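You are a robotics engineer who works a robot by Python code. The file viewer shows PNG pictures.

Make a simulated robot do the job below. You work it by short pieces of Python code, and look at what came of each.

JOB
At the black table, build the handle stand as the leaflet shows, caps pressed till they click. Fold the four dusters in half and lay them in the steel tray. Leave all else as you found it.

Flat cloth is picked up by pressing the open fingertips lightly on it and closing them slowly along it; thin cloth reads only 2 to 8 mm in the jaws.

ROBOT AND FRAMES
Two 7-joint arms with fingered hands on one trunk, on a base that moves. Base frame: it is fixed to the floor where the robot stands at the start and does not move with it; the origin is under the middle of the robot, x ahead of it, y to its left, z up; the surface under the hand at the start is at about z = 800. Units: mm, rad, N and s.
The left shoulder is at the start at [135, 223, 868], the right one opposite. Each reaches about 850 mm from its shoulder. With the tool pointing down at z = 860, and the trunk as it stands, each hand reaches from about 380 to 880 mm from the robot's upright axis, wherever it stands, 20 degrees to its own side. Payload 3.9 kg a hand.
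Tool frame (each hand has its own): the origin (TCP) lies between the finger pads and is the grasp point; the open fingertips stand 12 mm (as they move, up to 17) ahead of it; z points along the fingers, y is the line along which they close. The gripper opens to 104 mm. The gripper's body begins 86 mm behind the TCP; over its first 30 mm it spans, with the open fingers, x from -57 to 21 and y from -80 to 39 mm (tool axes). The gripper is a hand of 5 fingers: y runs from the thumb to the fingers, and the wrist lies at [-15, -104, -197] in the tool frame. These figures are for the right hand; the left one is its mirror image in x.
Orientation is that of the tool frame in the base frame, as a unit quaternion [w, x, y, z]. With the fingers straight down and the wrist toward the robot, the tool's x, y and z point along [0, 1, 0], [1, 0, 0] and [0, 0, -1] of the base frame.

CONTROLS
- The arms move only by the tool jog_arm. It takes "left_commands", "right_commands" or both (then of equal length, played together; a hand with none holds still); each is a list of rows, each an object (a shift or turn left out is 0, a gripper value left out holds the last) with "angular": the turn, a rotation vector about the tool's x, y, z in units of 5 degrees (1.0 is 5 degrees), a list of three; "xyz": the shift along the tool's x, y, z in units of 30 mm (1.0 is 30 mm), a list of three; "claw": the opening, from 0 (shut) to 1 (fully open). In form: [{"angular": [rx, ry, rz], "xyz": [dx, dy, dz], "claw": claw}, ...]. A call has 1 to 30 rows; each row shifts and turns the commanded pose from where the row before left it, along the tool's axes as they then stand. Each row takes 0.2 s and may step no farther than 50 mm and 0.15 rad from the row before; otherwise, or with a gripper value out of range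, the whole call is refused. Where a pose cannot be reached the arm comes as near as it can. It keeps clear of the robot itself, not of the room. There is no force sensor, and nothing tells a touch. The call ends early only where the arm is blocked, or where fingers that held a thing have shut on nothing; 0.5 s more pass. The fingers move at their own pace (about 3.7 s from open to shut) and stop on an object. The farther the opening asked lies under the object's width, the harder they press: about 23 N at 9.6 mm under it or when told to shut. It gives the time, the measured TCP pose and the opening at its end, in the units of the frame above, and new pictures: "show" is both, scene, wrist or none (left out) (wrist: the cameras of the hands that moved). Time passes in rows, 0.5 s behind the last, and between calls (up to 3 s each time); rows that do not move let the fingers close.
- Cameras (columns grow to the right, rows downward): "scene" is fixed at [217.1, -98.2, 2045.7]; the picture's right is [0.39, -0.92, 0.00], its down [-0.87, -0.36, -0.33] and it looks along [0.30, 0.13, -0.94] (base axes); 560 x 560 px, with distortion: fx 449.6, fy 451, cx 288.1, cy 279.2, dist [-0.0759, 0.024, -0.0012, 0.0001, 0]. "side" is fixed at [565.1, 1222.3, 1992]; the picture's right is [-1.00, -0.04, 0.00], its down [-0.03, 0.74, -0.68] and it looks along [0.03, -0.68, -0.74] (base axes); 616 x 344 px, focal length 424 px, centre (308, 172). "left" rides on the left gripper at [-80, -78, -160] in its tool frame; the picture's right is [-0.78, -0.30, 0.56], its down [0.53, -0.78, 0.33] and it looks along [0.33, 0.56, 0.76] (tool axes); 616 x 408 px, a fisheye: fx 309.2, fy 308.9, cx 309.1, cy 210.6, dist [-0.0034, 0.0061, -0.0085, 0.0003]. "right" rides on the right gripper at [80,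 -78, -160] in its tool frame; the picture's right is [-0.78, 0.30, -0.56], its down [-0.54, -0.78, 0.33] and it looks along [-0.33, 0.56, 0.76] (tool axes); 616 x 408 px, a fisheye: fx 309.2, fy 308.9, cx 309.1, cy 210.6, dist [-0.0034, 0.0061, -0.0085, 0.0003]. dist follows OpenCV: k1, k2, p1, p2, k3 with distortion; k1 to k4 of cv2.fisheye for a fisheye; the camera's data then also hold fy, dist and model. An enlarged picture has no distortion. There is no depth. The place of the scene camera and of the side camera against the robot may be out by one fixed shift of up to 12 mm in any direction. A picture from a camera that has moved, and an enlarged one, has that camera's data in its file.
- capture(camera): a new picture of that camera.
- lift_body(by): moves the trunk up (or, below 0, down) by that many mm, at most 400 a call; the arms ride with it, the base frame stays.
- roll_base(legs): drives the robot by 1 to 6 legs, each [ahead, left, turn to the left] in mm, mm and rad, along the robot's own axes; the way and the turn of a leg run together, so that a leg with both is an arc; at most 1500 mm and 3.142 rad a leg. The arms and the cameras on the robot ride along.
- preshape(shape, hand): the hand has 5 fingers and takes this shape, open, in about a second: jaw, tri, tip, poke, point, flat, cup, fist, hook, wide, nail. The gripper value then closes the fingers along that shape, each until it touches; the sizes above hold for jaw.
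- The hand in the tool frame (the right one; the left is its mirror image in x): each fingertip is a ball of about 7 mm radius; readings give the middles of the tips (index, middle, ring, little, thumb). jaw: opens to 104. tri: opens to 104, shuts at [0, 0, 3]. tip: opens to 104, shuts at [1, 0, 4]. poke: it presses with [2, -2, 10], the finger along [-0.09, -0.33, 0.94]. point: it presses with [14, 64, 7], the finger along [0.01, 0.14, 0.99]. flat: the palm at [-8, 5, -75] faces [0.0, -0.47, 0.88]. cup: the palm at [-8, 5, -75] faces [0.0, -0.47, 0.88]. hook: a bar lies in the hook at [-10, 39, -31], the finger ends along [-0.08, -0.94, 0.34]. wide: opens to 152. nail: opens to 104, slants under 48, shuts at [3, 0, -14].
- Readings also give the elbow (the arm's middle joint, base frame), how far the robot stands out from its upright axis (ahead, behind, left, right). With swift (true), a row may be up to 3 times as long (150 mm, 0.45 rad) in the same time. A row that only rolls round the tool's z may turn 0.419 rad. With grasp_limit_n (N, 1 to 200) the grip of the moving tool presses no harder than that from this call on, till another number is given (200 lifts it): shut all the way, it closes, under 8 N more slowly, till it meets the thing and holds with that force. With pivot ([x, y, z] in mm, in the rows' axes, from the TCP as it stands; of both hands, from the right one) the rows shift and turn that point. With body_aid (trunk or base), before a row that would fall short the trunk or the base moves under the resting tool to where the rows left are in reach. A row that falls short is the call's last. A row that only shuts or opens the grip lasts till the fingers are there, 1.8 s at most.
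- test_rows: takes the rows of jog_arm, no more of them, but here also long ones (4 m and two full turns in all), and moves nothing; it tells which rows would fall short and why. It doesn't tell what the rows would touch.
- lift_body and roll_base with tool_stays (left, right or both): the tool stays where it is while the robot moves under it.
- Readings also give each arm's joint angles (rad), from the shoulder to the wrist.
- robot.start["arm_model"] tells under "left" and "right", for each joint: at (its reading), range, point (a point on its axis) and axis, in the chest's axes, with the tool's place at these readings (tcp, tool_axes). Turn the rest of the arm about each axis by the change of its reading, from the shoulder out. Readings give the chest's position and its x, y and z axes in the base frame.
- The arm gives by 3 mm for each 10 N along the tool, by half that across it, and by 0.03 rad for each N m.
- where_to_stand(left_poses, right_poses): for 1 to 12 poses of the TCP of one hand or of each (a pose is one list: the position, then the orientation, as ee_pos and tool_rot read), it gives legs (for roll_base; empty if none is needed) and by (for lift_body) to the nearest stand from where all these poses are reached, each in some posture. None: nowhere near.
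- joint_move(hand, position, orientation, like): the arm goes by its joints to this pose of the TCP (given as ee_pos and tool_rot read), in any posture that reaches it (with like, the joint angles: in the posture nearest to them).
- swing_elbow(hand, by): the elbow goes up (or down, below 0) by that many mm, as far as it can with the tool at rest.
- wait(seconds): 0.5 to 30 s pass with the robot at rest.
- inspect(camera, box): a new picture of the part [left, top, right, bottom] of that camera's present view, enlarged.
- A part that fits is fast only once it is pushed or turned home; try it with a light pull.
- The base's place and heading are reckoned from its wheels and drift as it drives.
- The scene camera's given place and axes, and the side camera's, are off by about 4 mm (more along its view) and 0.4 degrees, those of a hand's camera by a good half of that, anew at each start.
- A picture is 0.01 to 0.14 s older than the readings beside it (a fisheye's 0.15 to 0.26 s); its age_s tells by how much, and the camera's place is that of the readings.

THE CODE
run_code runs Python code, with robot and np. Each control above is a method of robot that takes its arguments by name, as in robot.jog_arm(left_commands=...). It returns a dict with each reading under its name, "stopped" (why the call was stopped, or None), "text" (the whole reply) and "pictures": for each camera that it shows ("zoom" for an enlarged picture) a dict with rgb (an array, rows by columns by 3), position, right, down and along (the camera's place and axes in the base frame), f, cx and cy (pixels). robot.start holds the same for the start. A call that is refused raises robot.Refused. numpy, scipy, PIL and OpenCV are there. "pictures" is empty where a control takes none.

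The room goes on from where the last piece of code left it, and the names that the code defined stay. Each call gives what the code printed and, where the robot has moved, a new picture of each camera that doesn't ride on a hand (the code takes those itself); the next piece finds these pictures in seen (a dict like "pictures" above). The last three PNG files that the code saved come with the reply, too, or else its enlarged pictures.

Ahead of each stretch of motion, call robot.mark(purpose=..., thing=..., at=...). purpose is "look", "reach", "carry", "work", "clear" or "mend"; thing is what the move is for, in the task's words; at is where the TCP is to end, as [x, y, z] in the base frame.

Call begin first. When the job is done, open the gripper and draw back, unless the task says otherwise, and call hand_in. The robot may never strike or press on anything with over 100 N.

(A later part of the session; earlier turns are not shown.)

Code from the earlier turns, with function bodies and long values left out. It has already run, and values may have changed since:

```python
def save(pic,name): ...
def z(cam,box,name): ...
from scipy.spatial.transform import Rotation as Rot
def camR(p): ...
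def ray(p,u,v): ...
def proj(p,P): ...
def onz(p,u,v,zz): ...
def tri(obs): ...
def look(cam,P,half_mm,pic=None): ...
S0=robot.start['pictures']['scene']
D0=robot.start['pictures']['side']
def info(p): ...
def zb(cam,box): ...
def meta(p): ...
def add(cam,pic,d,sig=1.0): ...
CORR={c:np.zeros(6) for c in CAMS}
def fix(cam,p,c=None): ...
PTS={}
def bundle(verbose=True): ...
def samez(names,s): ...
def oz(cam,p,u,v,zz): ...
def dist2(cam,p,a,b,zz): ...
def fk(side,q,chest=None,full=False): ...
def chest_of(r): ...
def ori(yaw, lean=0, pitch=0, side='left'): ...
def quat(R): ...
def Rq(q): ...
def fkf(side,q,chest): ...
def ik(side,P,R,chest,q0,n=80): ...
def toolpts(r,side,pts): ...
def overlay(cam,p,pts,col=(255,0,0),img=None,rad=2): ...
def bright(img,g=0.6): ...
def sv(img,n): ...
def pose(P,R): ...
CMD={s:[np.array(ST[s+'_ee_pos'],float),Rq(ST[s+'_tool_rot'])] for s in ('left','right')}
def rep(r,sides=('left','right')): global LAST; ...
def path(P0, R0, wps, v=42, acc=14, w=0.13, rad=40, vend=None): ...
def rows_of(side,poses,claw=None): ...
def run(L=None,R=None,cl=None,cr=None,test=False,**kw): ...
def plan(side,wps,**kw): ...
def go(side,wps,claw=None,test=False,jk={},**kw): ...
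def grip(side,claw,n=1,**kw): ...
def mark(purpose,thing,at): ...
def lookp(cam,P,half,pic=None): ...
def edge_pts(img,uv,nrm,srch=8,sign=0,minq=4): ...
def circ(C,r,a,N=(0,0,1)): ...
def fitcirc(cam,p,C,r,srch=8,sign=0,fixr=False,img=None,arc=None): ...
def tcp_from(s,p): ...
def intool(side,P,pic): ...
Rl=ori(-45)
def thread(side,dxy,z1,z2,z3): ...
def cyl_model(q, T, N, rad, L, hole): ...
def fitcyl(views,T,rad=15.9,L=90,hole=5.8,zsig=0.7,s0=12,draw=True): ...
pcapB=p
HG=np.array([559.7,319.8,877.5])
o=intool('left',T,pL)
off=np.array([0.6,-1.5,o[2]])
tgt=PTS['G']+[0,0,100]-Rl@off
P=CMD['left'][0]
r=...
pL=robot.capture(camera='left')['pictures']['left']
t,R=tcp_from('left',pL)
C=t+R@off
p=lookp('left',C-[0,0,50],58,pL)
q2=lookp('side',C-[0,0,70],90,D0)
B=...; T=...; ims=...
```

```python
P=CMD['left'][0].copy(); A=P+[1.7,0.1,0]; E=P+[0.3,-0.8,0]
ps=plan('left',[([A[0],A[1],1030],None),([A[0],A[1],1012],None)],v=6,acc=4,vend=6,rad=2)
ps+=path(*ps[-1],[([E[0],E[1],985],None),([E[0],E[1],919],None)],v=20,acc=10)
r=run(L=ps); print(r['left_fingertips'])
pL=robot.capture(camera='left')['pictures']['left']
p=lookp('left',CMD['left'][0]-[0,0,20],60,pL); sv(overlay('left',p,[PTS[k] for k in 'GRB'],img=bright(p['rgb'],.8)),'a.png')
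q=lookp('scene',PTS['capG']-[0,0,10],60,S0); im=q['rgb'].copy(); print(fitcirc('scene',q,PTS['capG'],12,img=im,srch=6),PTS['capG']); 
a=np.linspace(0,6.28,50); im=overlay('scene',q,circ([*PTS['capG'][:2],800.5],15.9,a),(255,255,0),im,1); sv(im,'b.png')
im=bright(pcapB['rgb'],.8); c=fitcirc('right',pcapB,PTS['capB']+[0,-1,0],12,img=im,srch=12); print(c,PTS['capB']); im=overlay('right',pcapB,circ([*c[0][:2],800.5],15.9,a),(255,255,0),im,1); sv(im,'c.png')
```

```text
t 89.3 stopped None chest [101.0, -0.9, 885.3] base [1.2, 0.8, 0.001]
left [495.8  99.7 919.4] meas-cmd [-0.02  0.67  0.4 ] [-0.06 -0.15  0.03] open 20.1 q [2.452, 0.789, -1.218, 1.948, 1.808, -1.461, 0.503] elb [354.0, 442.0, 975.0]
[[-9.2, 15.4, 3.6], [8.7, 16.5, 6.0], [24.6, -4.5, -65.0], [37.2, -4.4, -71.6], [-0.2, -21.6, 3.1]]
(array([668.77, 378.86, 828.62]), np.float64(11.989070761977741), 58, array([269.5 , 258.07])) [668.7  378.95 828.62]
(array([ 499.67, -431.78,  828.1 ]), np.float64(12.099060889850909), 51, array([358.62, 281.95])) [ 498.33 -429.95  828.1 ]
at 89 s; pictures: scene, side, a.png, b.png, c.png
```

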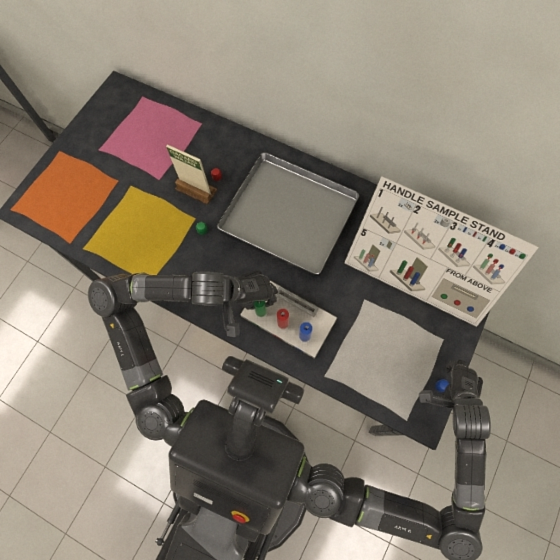

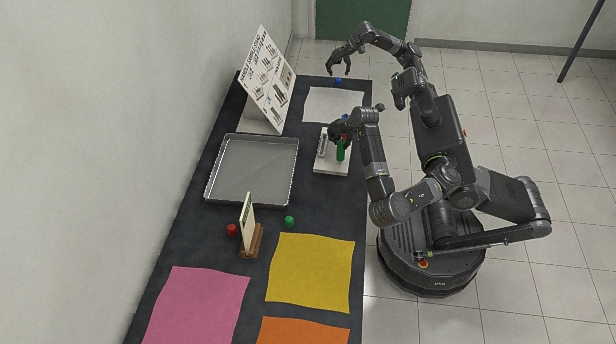

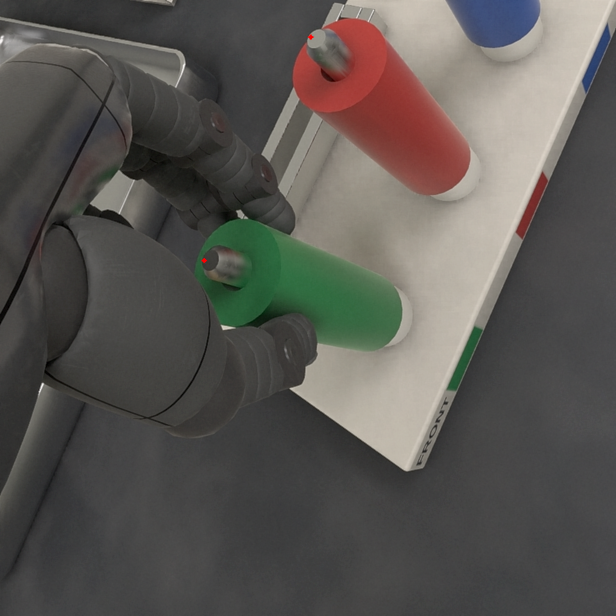

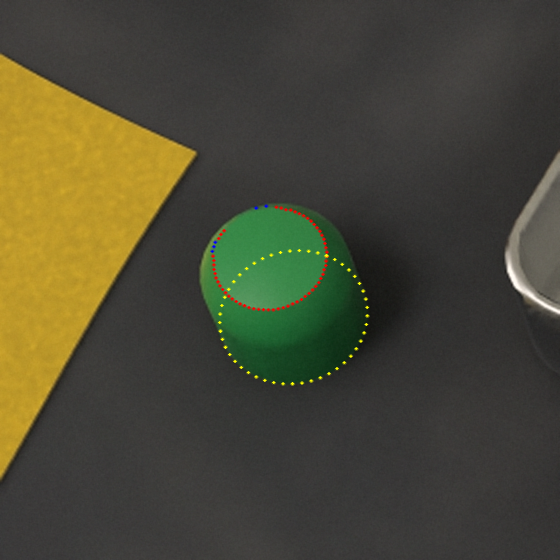

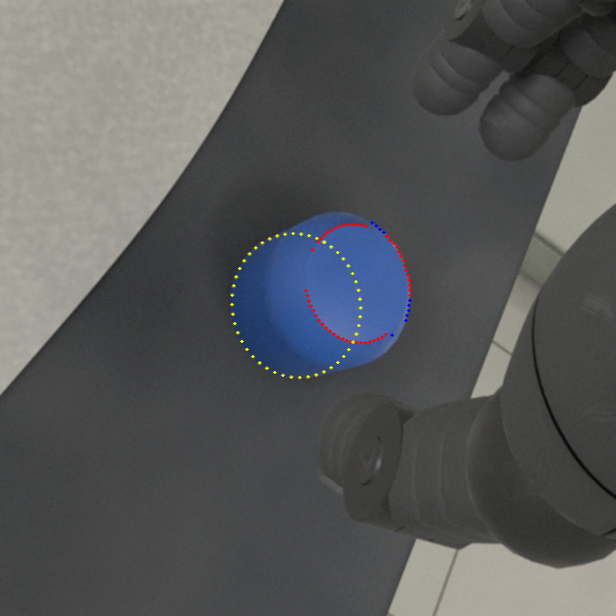

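```python
add('left',p,dict(R=(315,39.5),G=(210,261),cFL=(407,469)),1.5); add('right',pcapB,dict(capB=tuple(c[3])),2)
P=CMD['left'][0].copy(); mark('clear','green handle',[P[0],P[1],975])
r=grip('left',52)
CG=np.array([668.8,378.6,865]); mark('reach','green cap',[CG[0],CG[1],815])
r=go('left',[([P[0],P[1],988],None),([CG[0]-20,CG[1]-30,940],ori(-20)),(CG,None)],claw=52,v=40,acc=13,rad=22)
CBg=np.array([500.3,-431.0,815]); mark('reach','blue cap',CBg)
r=go('right',[(CBg+[0,0,25],None),(CBg,None)],v=22,acc=9)
r=grip('right',0,grasp_limit_n=200); print(r['right_fingertips'])
pR=robot.capture(camera='right')['pictures']['right']
p=lookp('right',PTS['capB']-[0,0,10],40,pR); im=bright(p['rgb'],.8); c=fitcirc('right',p,[499.7,-431.8,828.2],12,img=im,srch=12); off=intool('right',c[0],pR); print(c,off)
im=overlay('right',p,circ([*c[0][:2],800.4],15.9,a),(255,255,0),im,1); sv(im,'a.png')
pL=robot.capture(camera='left')['pictures']['left']
p=lookp('left',PTS['capG']-[0,0,10],50,pL); im=bright(p['rgb'],.8); cg=fitcirc('left',p,PTS['capG'],12,img=im,srch=12); print(cg); add('left',p,dict(capG=tuple(cg[3])),2); sv(im,'b.png')
bundle(False); print({k:PTS[k] for k in ['G','R','B','cFL','capG','capB','capR']})
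```

```text
t 91.1 stopped None chest [101.0, -0.9, 885.3] base [1.2, 0.8, 0.001]
left [495.8  99.8 919.6] meas-cmd [-0.02  0.77  0.6 ] [-0.06 -0.15 -0.08] open 52.1 q [2.452, 0.789, -1.218, 1.946, 1.808, -1.463, 0.503] elb [354.0, 442.0, 975.0]
t 95.0 stopped None chest [101.2, -0.3, 885.3] base [1.2, 0.8, 0.001]
left [669.5 379.1 865.7] meas-cmd [0.7 0.5 0.7] [-0.03 -0.16 -0.11] open 52.1 q [2.288, 1.025, -1.316, 1.318, 1.609, -1.414, -0.033] elb [313.0, 493.0, 921.0]
t 96.1 stopped None chest [101.1, -0.3, 885.3] base [1.2, 0.8, 0.001]
right [ 499.  -431.3  815.4] meas-cmd [-1.3 -0.3  0.4] [ 0.24 -0.08 -0.  ] open 53.8 q [2.377, 1.599, -1.405, 2.016, -1.62, 1.442, -2.717] elb [143.0, -551.0, 875.0]
t 98.3 stopped None chest [101.1, -0.2, 885.3] base [1.2, 0.8, 0.001]
right [ 499.  -431.3  815.8] meas-cmd [-1.3 -0.3  0.8] [ 0.24 -0.08 -0.  ] open 20.8 q [2.377, 1.599, -1.405, 2.016, -1.62, 1.443, -2.717] elb [143.0, -551.0, 875.0]
[[8.2, 16.5, 4.0], [-7.3, 18.3, 3.7], [-25.5, -6.6, -59.7], [-36.6, -7.9, -65.5], [0.9, -19.9, 2.1]]
(array([ 499.1 , -433.12,  828.2 ]), np.float64(11.82717283298769), 51, array([349.91, 288.45])) [ -1.68   0.08 -12.25]
(array([668.63, 379.01, 828.62]), np.float64(12.13452842807704), 54, array([268.54, 276.9 ]))
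{'G': array([494.84, 101.45, 947.42]), 'R': array([486.21,  32.03, 947.38]), 'B': array([477.21, -37.63, 947.45]), 'cFL': array([466.42, 153.55, 821.73]), 'capG': array([668.68, 379.25, 828.64]), 'capB': array([ 499.18, -431.07,  828.21]), 'capR': array([855.52, 420.45, 828.1 ])}
at 98 s; pictures: scene, side, a.png, b.png
```

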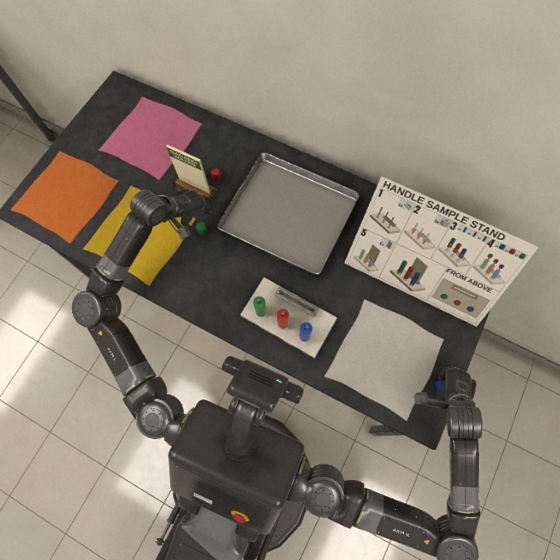

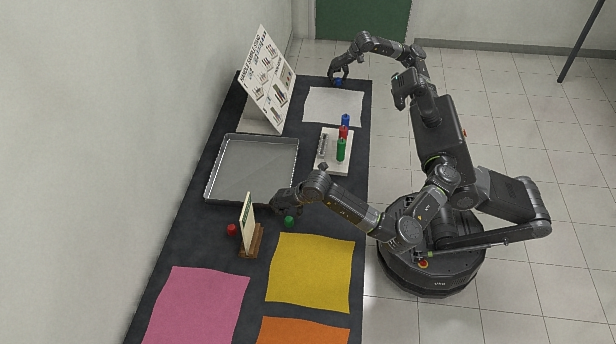

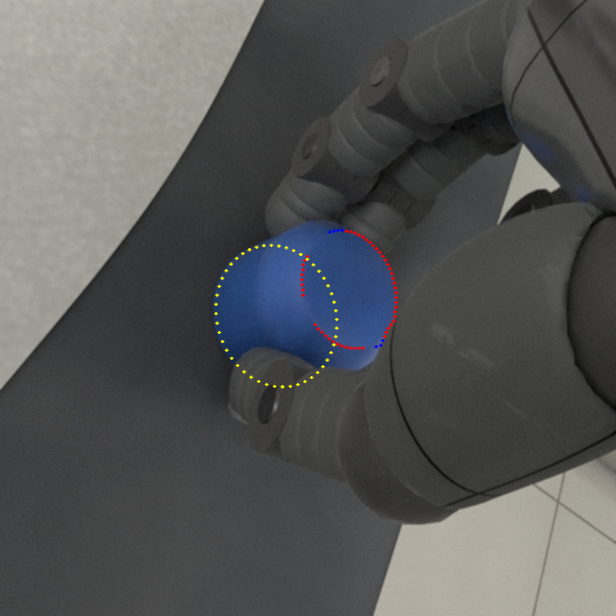

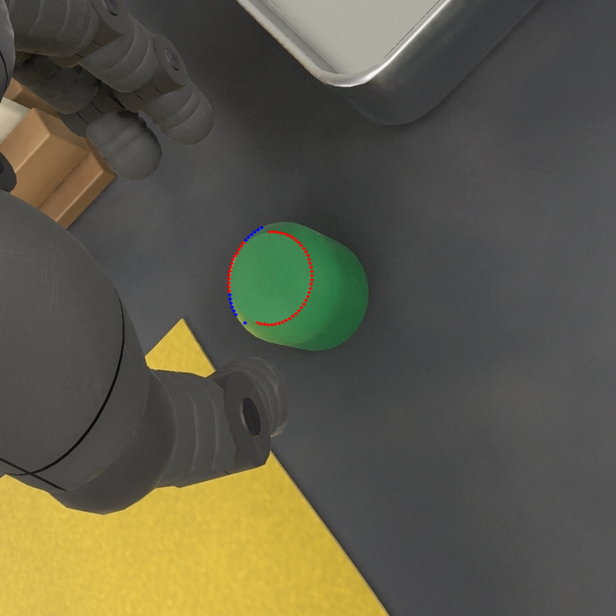

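```python
off=np.array([-1.3,0.1,-12.3]); Rr=ori(30,side='right'); tgt=PTS['B']+[0,0,35]-Rr@off+[0.6,0.4,0]; mark('carry','blue cap',[tgt[0],tgt[1],943])
P=CMD['right'][0]
r=go('right',[([P[0],P[1],870],None),([485,-150,985],Rr),([tgt[0],tgt[1]-6,988],None),(tgt,None)],v=40,acc=12,rad=35); print(r['right_fingertips'])
pR=robot.capture(camera='right')['pictures']['right']
t,R=tcp_from('right',pR); C=t+R@off
p=lookp('right',C-[0,0,30],48,pR); im=bright(p['rgb'],.8); c=fitcirc('right',p,C,12,img=im,srch=8); print(C,c)
cb=fitcirc('right',p,c[0]-[0,0,28],15.9,img=im,srch=6,fixr=True,arc=(100,200)); print(cb)
g=fitcirc('right',p,PTS['R']-[0,0,.8],3.05,srch=6,img=im); print(g,PTS['R'])
sv(im,'a.png')
q2=lookp('side',C-[0,0,30],60,D0); im=bright(q2['rgb'],.8); cs=fitcirc('side',q2,C,12,img=im,srch=6); print(cs)
sv(overlay('side',q2,[PTS['B'],PTS['R']],(255,255,0),im,1.2),'b.png')
```

```text
t 102.4 stopped None chest [101.8, 1.0, 885.2] base [1.2, 0.8, 0.001]
right [476.3 -36.8 971.1] meas-cmd [-0.78 -0.64  0.95] [-0.06 -0.1  -0.  ] open 19.5 q [2.669, 0.552, -1.279, 1.847, -1.361, 1.567, -2.239] elb [363.0, -378.0, 1046.0]
[[8.8, 15.3, 4.0], [-9.0, 18.8, 3.7], [-25.5, -4.2, -66.1], [-37.3, -4.2, -71.3], [-0.3, -19.7, 2.5]]
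[477.02 -38.07 983.52] (array([477.37, -38.5 , 983.52]), np.float64(11.94486889575523), 52, array([385.61, 266.06]))
(array([476.95, -38.66, 955.52]), 15.9, 43, array([320.47, 289.74]))
(array([486.52,  30.95, 946.58]), np.float64(3.0440802342835376), 72, array([192.54,  57.31])) [486.21  32.03 947.38]
(array([477.07, -38.67, 983.52]), np.float64(11.965383192004499), 41, array([312.99,  98.15]))
at 102 s; pictures: scene, side, a.png, b.png
```

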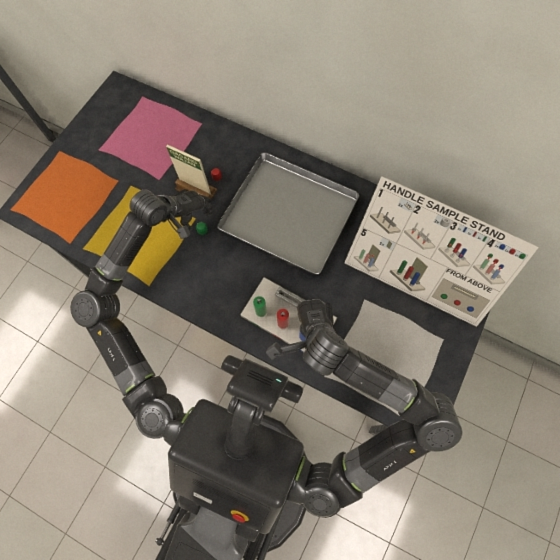

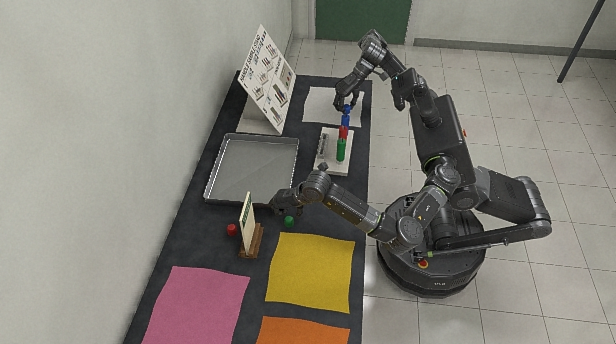

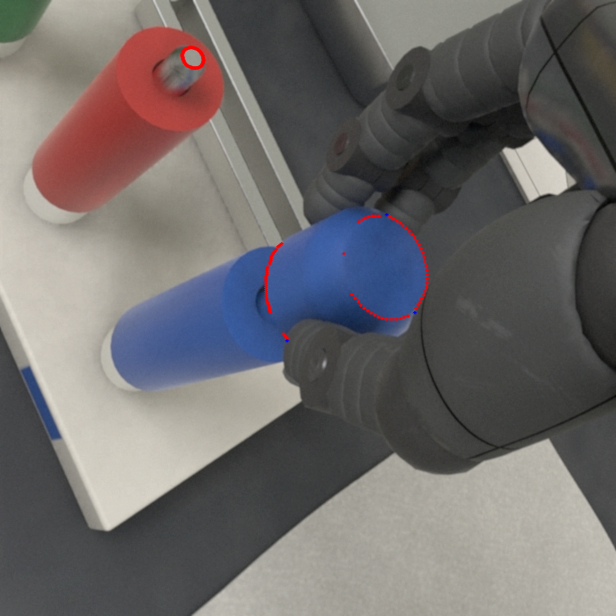

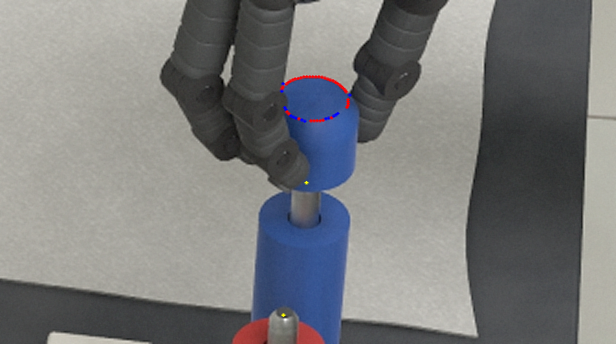

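```python
P=CMD['right'][0]+np.array([.3,.4,0])
r=go('right',[([P[0],P[1],966],None),([P[0],P[1],945],None)],v=5,acc=3,rad=2); print(r['right_fingertips'])
def capview(side,k):
    pic=robot.capture(camera=side)['pictures'][side]; t,R=tcp_from(side,pic); print('tcp',t,'cmd',CMD[side][0])
    A=np.array([*PTS[k][:2],940])
    p=lookp(side,A,35,pic); im=bright(p['rgb'],.7); sv(im,'a.png')
    q2=lookp('side',A,45,D0); im=bright(q2['rgb'],.7); cs=fitcirc('side',q2,[*PTS[k][:2],959],12,srch=10); 
    o,d=ray(fix('side',q2),*cs[3]); print('cap top z (side)',(o+d*(PTS[k][1]-o[1])/d[1]),cs[1:3]); sv(im,'b.png'); return p,q2
p,q2=capview('right','B')
```

```text
t 103.8 stopped None chest [101.1, 1.2, 885.5] base [1.2, 0.8, 0.001]
right [476.6 -35.9 948.7] meas-cmd [-0.78 -0.14  3.7 ] [ 0.08 -0.31 -0.  ] open 19.5 q [2.628, 0.571, -1.292, 1.915, -1.398, 1.534, -2.204] elb [367.0, -384.0, 1035.0]
[[10.3, 15.2, 4.2], [-9.0, 18.8, 3.7], [-25.5, -4.2, -66.1], [-37.3, -4.2, -71.3], [-0.3, -19.7, 2.5]]
tcp [476.59 -36.01 948.85] cmd [477.38 -35.76 945.  ]
cap top z (side) [477.16 -37.63 961.96] (np.float64(11.972784231091158), 37)
at 104 s; pictures: scene, side, a.png, b.png
```

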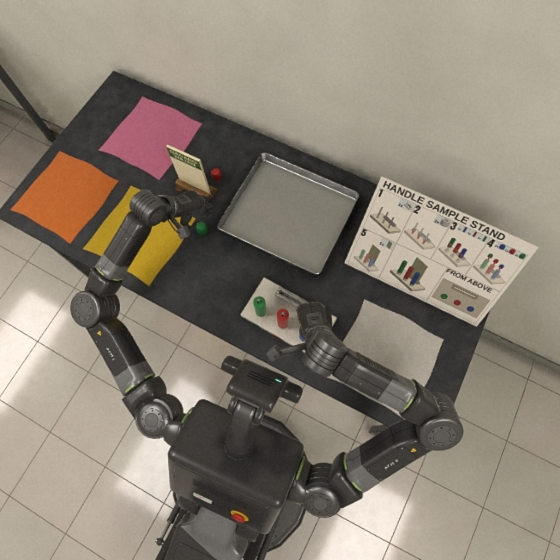

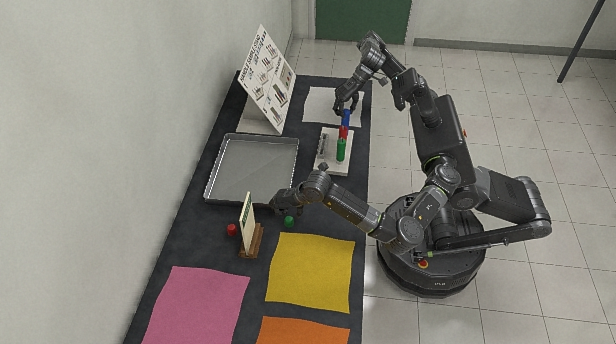

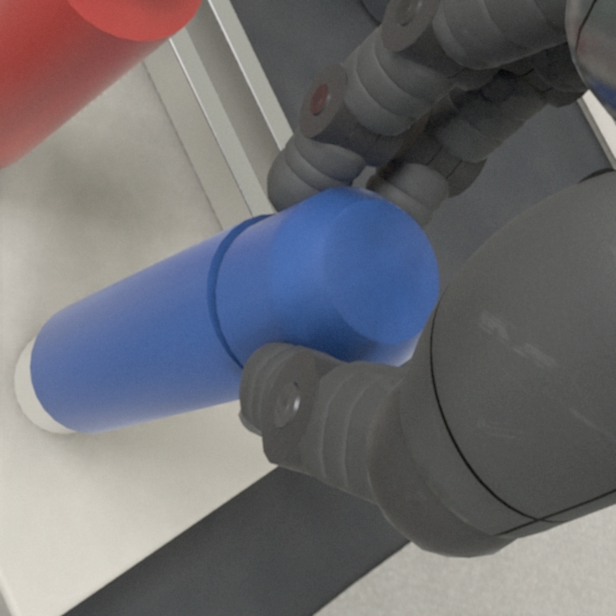

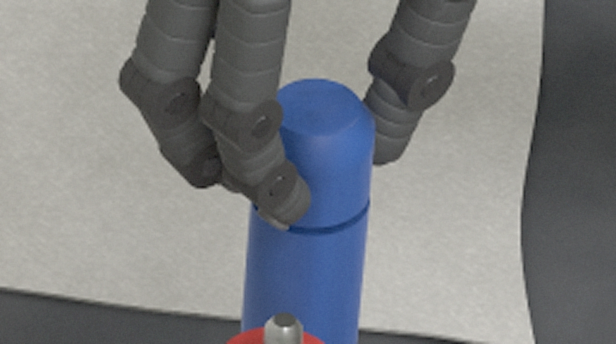

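```python
P=CMD['right'][0].copy(); mark('work','blue cap',[P[0],P[1],945])
r=go('right',[([P[0],P[1],938],None)],v=2,acc=2); print(r['right_fingertips'])
p,q2=capview('right','B')
```

```text
t 105.0 stopped None chest [100.6, 1.5, 884.8] base [1.2, 0.8, 0.001]
right [476.4 -35.3 946.4] meas-cmd [-0.98  0.46  8.4 ] [ 0.32 -0.58 -0.  ] open 21.4 q [2.639, 0.576, -1.307, 1.922, -1.396, 1.517, -2.203] elb [366.0, -385.0, 1035.0]
[[8.6, 14.7, 3.3], [-9.4, 17.7, 2.9], [-25.5, -4.2, -66.1], [-37.3, -4.2, -71.3], [-0.3, -19.7, 2.5]]
tcp [476.45 -35.56 946.67] cmd [477.38 -35.76 938.  ]
cap top z (side) [476.83 -37.63 960.63] (np.float64(11.891961244104849), 47)
at 105 s; pictures: scene, side, a.png, b.png
```

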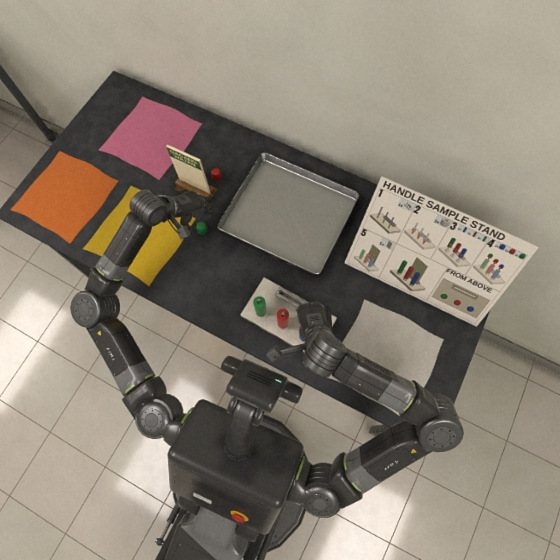

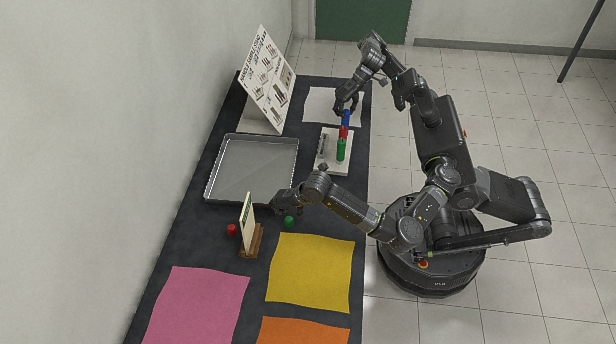

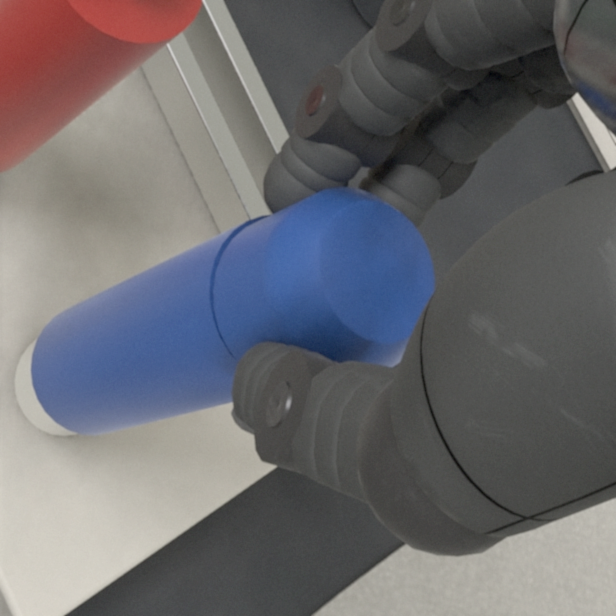

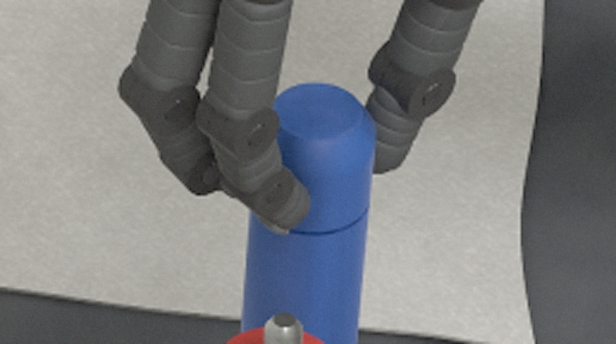

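```python
r=go('right',[([P[0],P[1],932],None)],v=2,acc=2); print(r['right_fingertips'])
p,q2=capview('right','B')
```

```text
t 105.9 stopped None chest [99.9, 1.0, 885.0] base [1.2, 0.8, 0.001]
right [476.6 -35.7 945.4] meas-cmd [-0.78  0.06 13.4 ] [ 0.52 -0.7  -0.1 ] open 21.4 q [2.634, 0.579, -1.307, 1.929, -1.405, 1.511, -2.197] elb [366.0, -386.0, 1034.0]
[[8.6, 14.7, 3.3], [-7.3, 17.9, 2.9], [-25.5, -4.2, -66.1], [-37.3, -4.2, -71.3], [0.2, -19.9, 1.7]]
tcp [476.54 -35.82 945.44] cmd [477.38 -35.76 932.  ]
cap top z (side) [476.76 -37.63 960.55] (np.float64(11.9340826696419), 48)
at 106 s; pictures: scene, side, a.png, b.png
```

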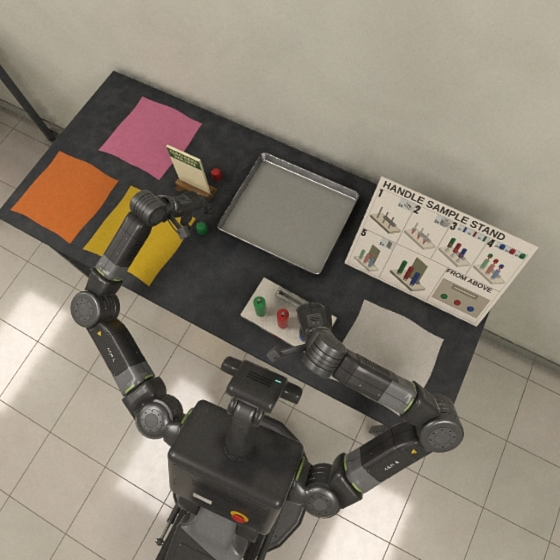

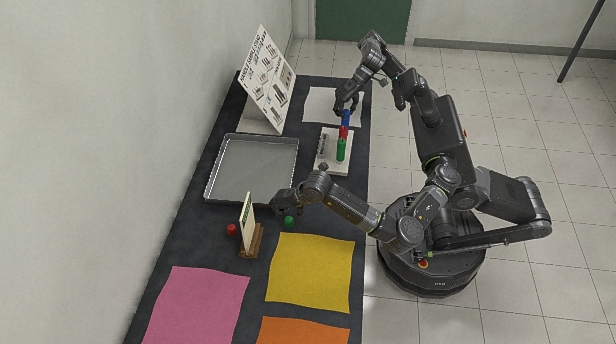

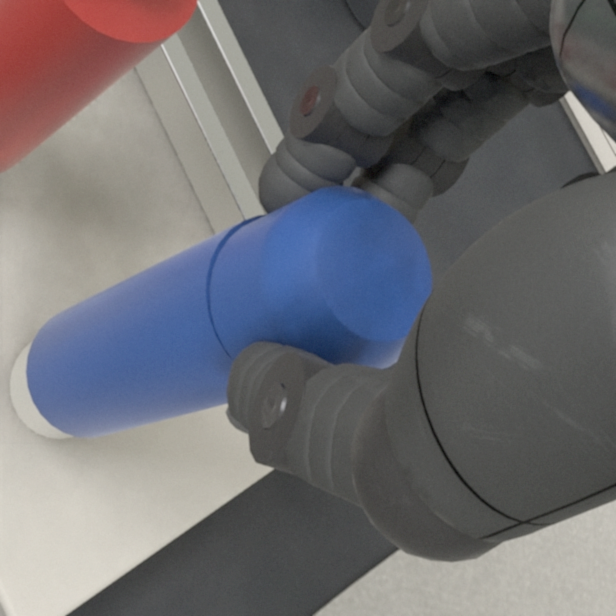

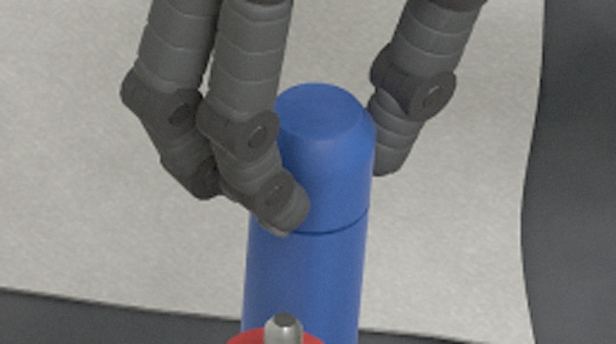

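```python
mark('work','blue cap',[P[0],P[1],953])
r=go('right',[([P[0],P[1],945],None)],v=7,acc=7)
r=go('right',[([P[0],P[1],953],None)],v=2,acc=2,claw=0,jk=dict(grasp_limit_n=2)); print(r['right_fingertips'])
p,q2=capview('right','B')
```

```text
t 106.8 stopped None chest [102.2, 1.3, 884.1] base [1.2, 0.8, 0.001]
right [476.6 -36.  947. ] meas-cmd [-0.78 -0.24  2.  ] [ 0.08 -0.31 -0.  ] open 21.1 q [2.642, 0.572, -1.302, 1.918, -1.391, 1.527, -2.204] elb [366.0, -384.0, 1035.0]
t 108.1 stopped None chest [102.8, 1.2, 884.2] base [1.2, 0.8, 0.001]
right [476.9 -36.2 951.6] meas-cmd [-0.48 -0.44 -1.4 ] [-0.11 -0.2  -0.  ] open 22.4 q [2.648, 0.567, -1.297, 1.902, -1.384, 1.538, -2.211] elb [365.0, -383.0, 1038.0]
[[7.8, 18.0, 4.3], [-8.0, 19.6, 3.9], [-24.9, -5.6, -62.5], [-36.8, -6.9, -68.6], [0.3, -21.3, 3.5]]
tcp [476.92 -36.48 951.71] cmd [477.38 -35.76 953.  ]
cap top z (side) [476.92 -37.63 960.63] (np.float64(11.91252711691971), 45)
at 108 s; pictures: scene, side, a.png, b.png
```

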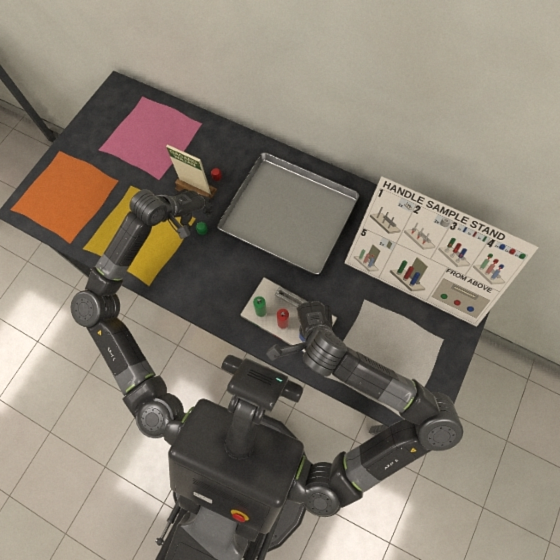

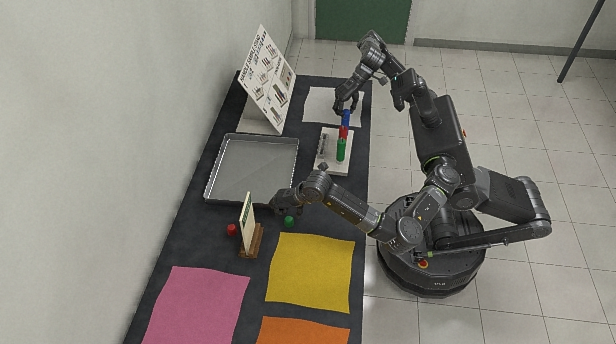

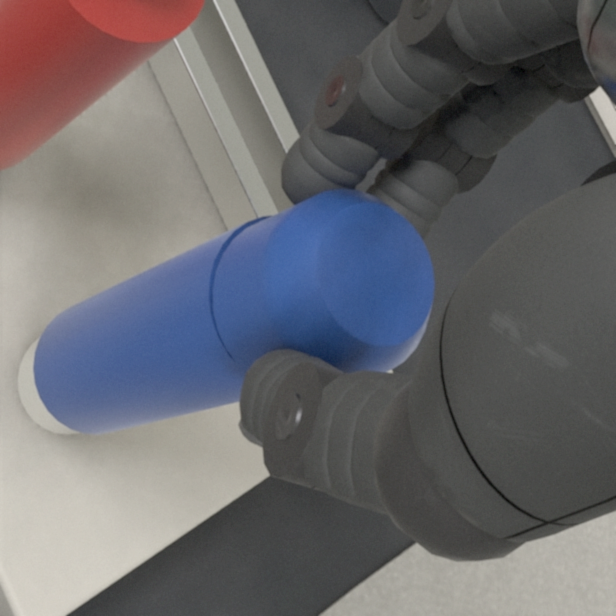

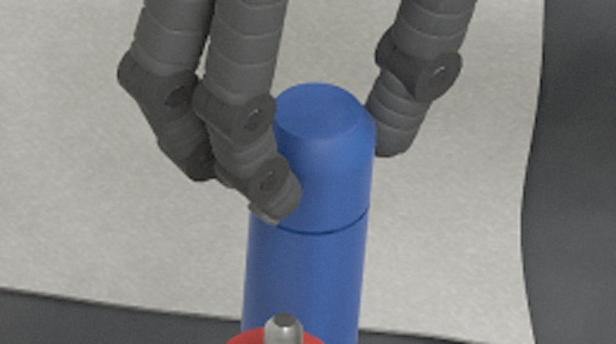

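```python
P=CMD['right'][0].copy(); mark('clear','blue cap',[520,-230,1040])
r=grip('right',52)
r=go('right',[([P[0],P[1],1005],None),([520,-230,1040],None)],claw=52,v=38,acc=13,rad=25)
CGg=np.array([668.6,378.2,814.8]); mark('reach','green cap',CGg)
r=go('left',[(CGg,None)],v=22,acc=9)
r=grip('left',0,grasp_limit_n=200); print(r['left_fingertips'])
assert 15<r['left_opening']<34
pL=robot.capture(camera='left')['pictures']['left']
p=lookp('left',PTS['capG']-[0,0,10],40,pL); im=bright(p['rgb'],.8); c=fitcirc('left',p,[*PTS['capG'][:2],828.3],12,img=im,srch=14); off=intool('left',c[0],pL); print(c,off)
im=overlay('left',p,circ([*c[0][:2],800.4],15.9,a),(255,255,0),im,1); sv(im,'a.png')
```

```text
t 109.9 stopped None chest [102.2, 1.1, 884.4] base [1.2, 0.8, 0.001]
right [477.  -36.3 953.3] meas-cmd [-0.38 -0.54  0.3 ] [-0.06 -0.1  -0.  ] open 51.8 q [2.648, 0.565, -1.295, 1.895, -1.382, 1.539, -2.215] elb [365.0, -382.0, 1038.0]
t 113.0 stopped None chest [102.1, 0.4, 884.5] base [1.2, 0.8, 0.001]
right [ 518.9 -229.7 1040.6] meas-cmd [-1.1  0.3  0.6] [-0.06 -0.1  -0.  ] open 51.8 q [2.69, 0.855, -1.211, 1.538, -1.295, 1.78, -2.801] elb [311.0, -458.0, 1014.0]
t 114.2 stopped None chest [102.1, 0.5, 884.5] base [1.2, 0.8, 0.001]
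left [669.6 378.7 815.3] meas-cmd [1.  0.5 0.5] [-0.03 -0.16 -0.2 ] open 52.1 q [2.204, 1.086, -1.349, 1.414, 1.6, -1.3, -0.01] elb [301.0, 504.0, 902.0]
t 116.1 stopped None chest [102.1, 0.5, 884.5] base [1.2, 0.8, 0.001]
left [669.5 378.7 815.4] meas-cmd [0.9 0.5 0.6] [-0.03 -0.16 -0.11] open 21.1 q [2.206, 1.086, -1.349, 1.414, 1.6, -1.302, -0.01] elb [301.0, 504.0, 902.0]
[[-9.6, 17.1, 4.1], [8.9, 16.6, 4.2], [25.1, -7.6, -59.8], [36.4, -8.1, -65.8], [0.4, -20.0, 3.0]]
(array([669.6 , 378.67, 828.3 ]), np.float64(11.917330689603006), 45, array([280.32, 279.35])) [  0.33   0.05 -13.03]
at 116 s; pictures: scene, side, a.png
```

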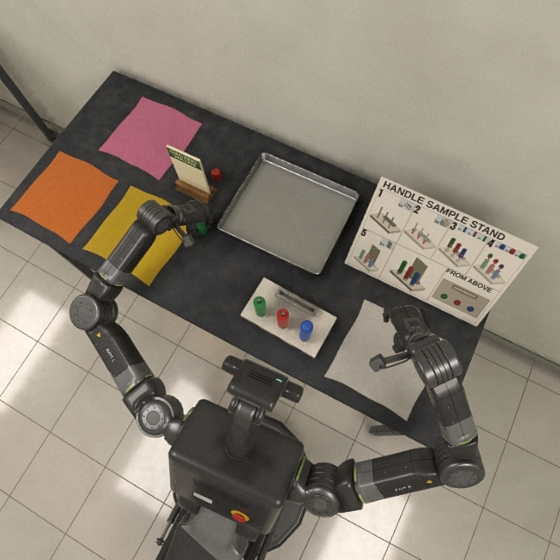

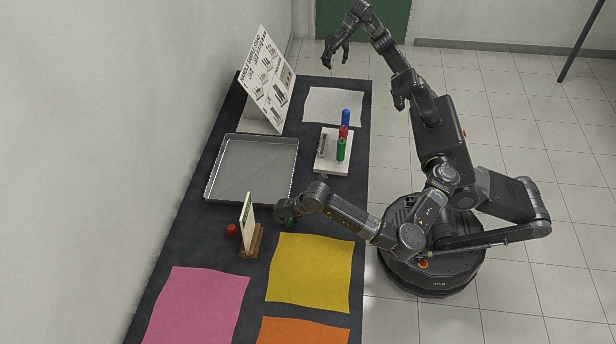

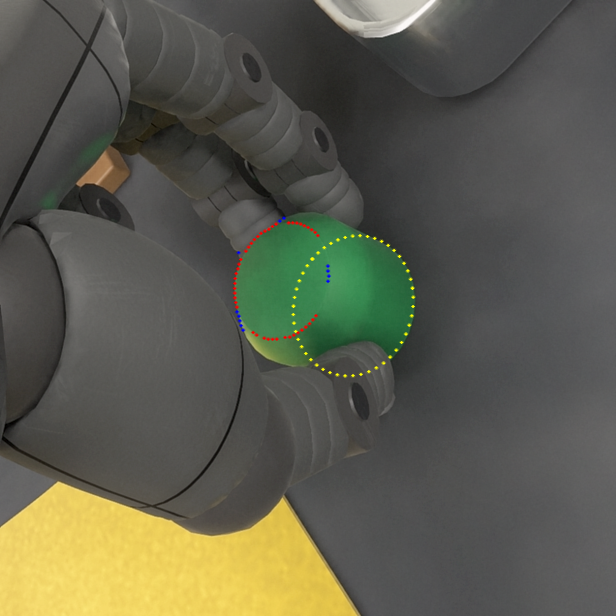

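```python
Rl=ori(-35); tgt=PTS['G']+[0,0,35]-Rl@off-[0.3,0.5,0]; mark('carry','green cap',[tgt[0],tgt[1],946])
P=CMD['left'][0]
r=go('left',[([P[0]-3,P[1],880],None),([540,190,988],Rl),([tgt[0]+2,tgt[1]+6,988],None),(tgt,None)],v=40,acc=12,rad=35); print(r['left_fingertips'])
pL=robot.capture(camera='left')['pictures']['left']
t,R=tcp_from('left',pL); C=t+R@off
p=lookp('left',C-[0,0,30],48,pL); im=bright(p['rgb'],.8); c=fitcirc('left',p,C,12,img=im,srch=8); print(C,c)
cb=fitcirc('left',p,c[0]-[0,0,28],15.9,img=im,srch=6,fixr=True,arc=(150,260)); print(cb)
g=fitcirc('left',p,PTS['R']-[0,0,.8],3.05,srch=6,img=im); print(g,PTS['R'],PTS['G'])
sv(im,'a.png')
q2=lookp('side',C-[0,0,30],60,D0); im=bright(q2['rgb'],.8); cs=fitcirc('side',q2,C,12,img=im,srch=6); print(cs)
sv(overlay('side',q2,[PTS['G'],PTS['R']],(255,255,0),im,1.2),'b.png')
```

```text
t 119.3 stopped None chest [102.5, -0.3, 883.4] base [1.2, 0.8, 0.001]
left [494.  100.6 970.6] meas-cmd [-0.31 -0.1   1.21] [ 0.16 -0.3  -0.23] open 20.8 q [2.608, 0.719, -1.237, 1.841, 1.822, -1.574, 0.653] elb [349.0, 425.0, 1013.0]
[[-9.6, 17.1, 4.1], [8.6, 17.4, 4.1], [25.0, -5.2, -65.1], [36.7, -6.6, -70.4], [0.4, -20.0, 3.0]]
[494.22 100.42 983.62] (array([493.21, 100.5 , 983.62]), np.float64(11.928546271494254), 47, array([234.5 , 266.59]))
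(array([492.96, 100.61, 955.62]), 15.9, 50, array([297.78, 288.43]))
(array([486.46,  32.45, 946.58]), np.float64(3.9228747853430765), 18, array([452.49,  73.71])) [486.21  32.03 947.38] [494.84 101.45 947.42]
(array([493.23,  99.72, 983.62]), np.float64(11.830879087918788), 34, array([314.31, 108.77]))
at 119 s; pictures: scene, side, a.png, b.png
```

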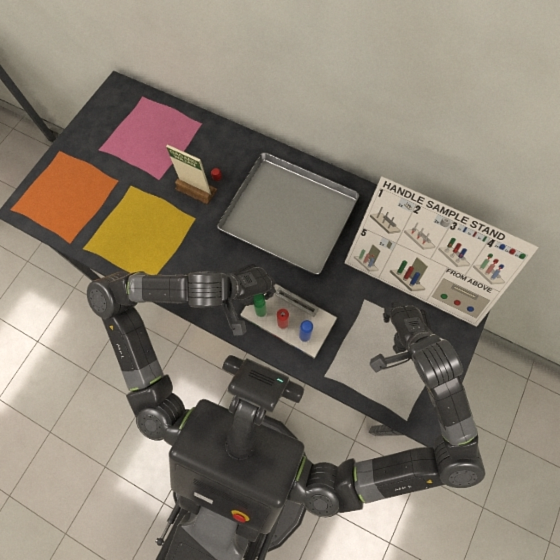

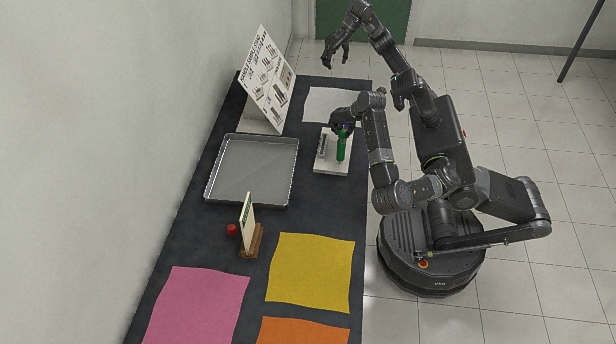

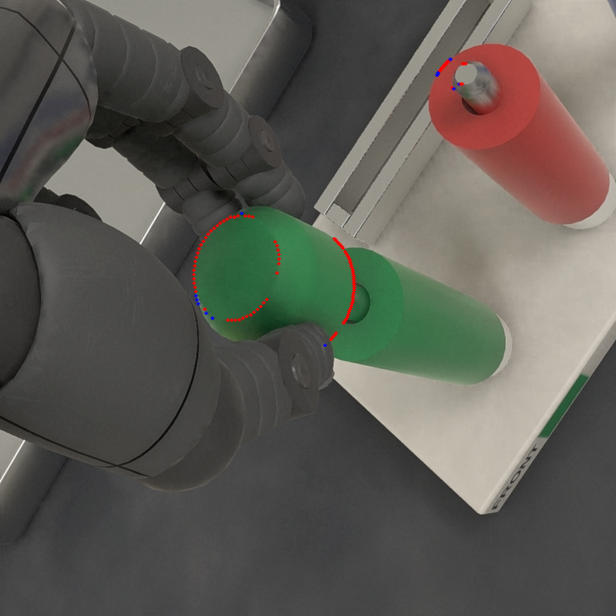

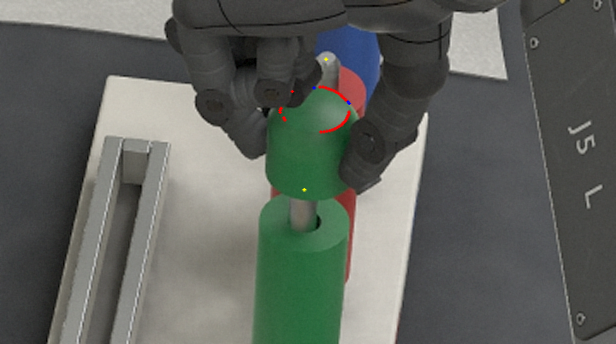

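```python
print(oz('left',p,466,74.5,946.5), oz('left',p,485,514,820.5),PTS['cFL'])
gg=fitcirc('left',p,[*PTS['G'][:2],930.6],15.9,srch=10,fixr=True,arc=(150,260)); print(gg)
rr_=fitcirc('left',p,[*PTS['R'][:2],930.6],15.9,srch=10,fixr=True); print(rr_)
q=zb('scene',[240,268,334,362]); sv(overlay('scene',q,[PTS[k] for k in ['G','R','B','cFL','cFR','cBL','cBR']]),'b.png')
sv(overlay('left',p,[PTS[k] for k in ['G','R','cFL','slot1','slot2']],(255,255,0),bright(p['rgb'],.8)),'a.png')
```

```text
[482.89  31.5  946.5 ] [463.98 150.57 820.5 ] [466.42 153.55 821.73]
(array([491.4 ,  99.38, 930.6 ]), 15.9, 25, array([349.87, 302.35]))
(array([484.47,  31.52, 930.6 ]), 15.9, 38, array([481.05,  94.66]))
at 119 s; pictures: b.png, a.png
```

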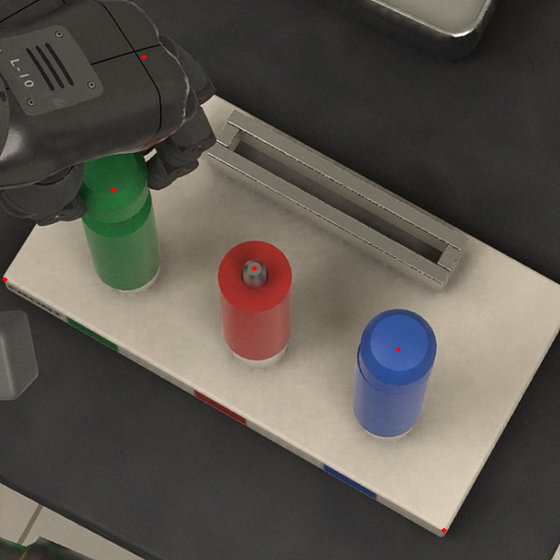

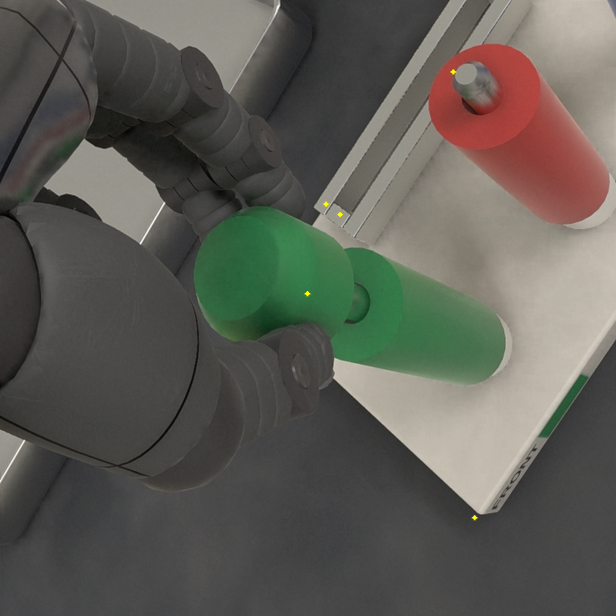

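```python
pL=robot.capture(camera='left')['pictures']['left']
t,R=tcp_from('left',pL); C=t+R@off; print(t,CMD['left'][0],np.degrees(Rot.from_matrix(R@CMD['left'][1].T).as_rotvec()))
p=lookp('left',C-[0,0,30],48,pL); im=bright(p['rgb'],.8); c=fitcirc('left',p,C,12,img=im,srch=8); print(C,c)
cb=fitcirc('left',p,c[0]-[0,0,28],15.9,img=im,srch=6,fixr=True,arc=(150,260)); print(cb)
g=fitcirc('left',p,PTS['R']-[1,0,.8],3.05,srch=7,img=im); print(g,PTS['R'],PTS['G'])
sv(overlay('left',p,[PTS[k] for k in ['G','R','cFL','slot1','slot2']],(255,255,0),im),'a.png')
q2=lookp('side',C-[0,0,30],60,D0); im=bright(q2['rgb'],.8); cs=fitcirc('side',q2,C,12,img=im,srch=6); print(cs)
sv(overlay('side',q2,[PTS['G'],PTS['R']],(255,255,0),im,1.2),'b.png')
```

```text
[494.05 100.22 970.58] [494.31 100.7  969.39] [ 0.17 -0.27 -0.18]
[494.22 100.42 983.62] (array([493.2 , 100.48, 983.62]), np.float64(11.931114715495308), 44, array([234.56, 266.52]))
(array([492.96, 100.61, 955.62]), 15.9, 51, array([297.8, 288.4]))
(array([483.09,  31.32, 946.58]), np.float64(2.9424552275169336), 72, array([465.52,  73.56])) [486.21  32.03 947.38] [494.84 101.45 947.42]
(array([493.31,  99.73, 983.62]), np.float64(11.888977206456348), 36, array([314.08, 108.78]))
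at 119 s; pictures: a.png, b.png
```

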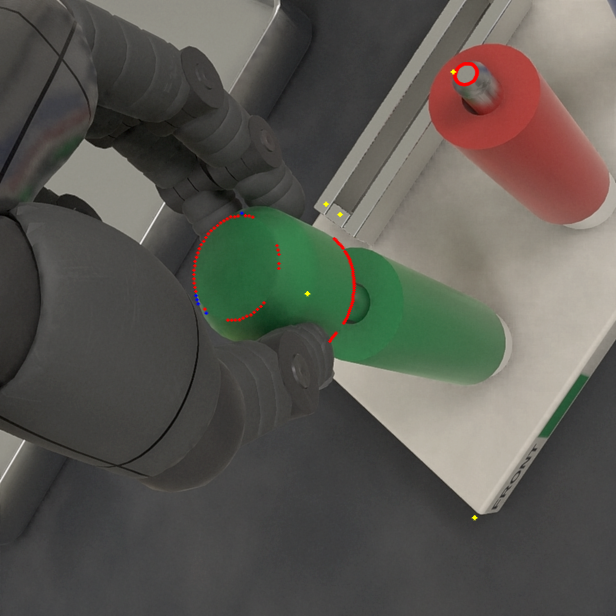

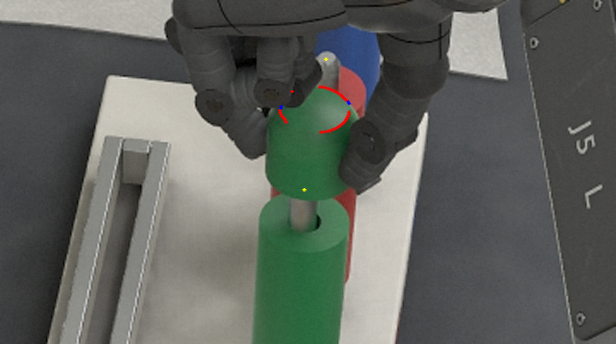

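```python
r=robot.wait(seconds=0.5); rep(r,['left'])
pL=robot.capture(camera='left')['pictures']['left']
t,R=tcp_from('left',pL); C=t+R@off; print(t,CMD['left'][0],np.degrees(Rot.from_matrix(R@CMD['left'][1].T).as_rotvec()))
p=lookp('left',C-[0,0,30],48,pL); im=bright(p['rgb'],.8); c=fitcirc('left',p,C,12,img=im,srch=8); print(C,c)
cb=fitcirc('left',p,c[0]-[0,0,28],15.9,img=im,srch=6,fixr=True,arc=(150,260)); print(cb)
g=fitcirc('left',p,PTS['R']-[1,0,.8],3.05,srch=7,img=im); print(g,PTS['R'],PTS['G'])
sv(overlay('left',p,[PTS[k] for k in ['G','R','cFL','slot1','slot2']],(255,255,0),im),'a.png')
q2=lookp('side',C-[0,0,30],60,D0); im=bright(q2['rgb'],.8); cs=fitcirc('side',q2,C,12,img=im,srch=6); print(cs)
sv(overlay('side',q2,[PTS['G'],PTS['R']],(255,255,0),im,1.2),'b.png')
```

```text
t 119.8 stopped None chest [102.4, -0.4, 883.5] base [1.2, 0.8, 0.001]
left [494.2 100.7 970.9] meas-cmd [-0.11 -0.    1.51] [ 0.   -0.26 -0.23] open 20.8 q [2.608, 0.719, -1.237, 1.84, 1.822, -1.574, 0.651] elb [349.0, 425.0, 1013.0]
[494.27 100.26 970.89] [494.31 100.7  969.39] [ 0.08 -0.24 -0.19]
[494.44 100.49 983.92] (array([493.39, 100.53, 983.92]), np.float64(11.91817200685771), 46, array([234.68, 266.5 ]))
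(array([493.14, 100.63, 955.92]), 15.9, 47, array([297.84, 288.44]))
(array([487.13,  31.53, 946.58]), np.float64(3.0136413594248626), 70, array([453.07,  70.7 ])) [486.21  32.03 947.38] [494.84 101.45 947.42]
(array([493.03, 100.43, 983.92]), np.float64(11.911933945256935), 37, array([314.98, 109.5 ]))
at 120 s; pictures: scene, side, a.png, b.png
```

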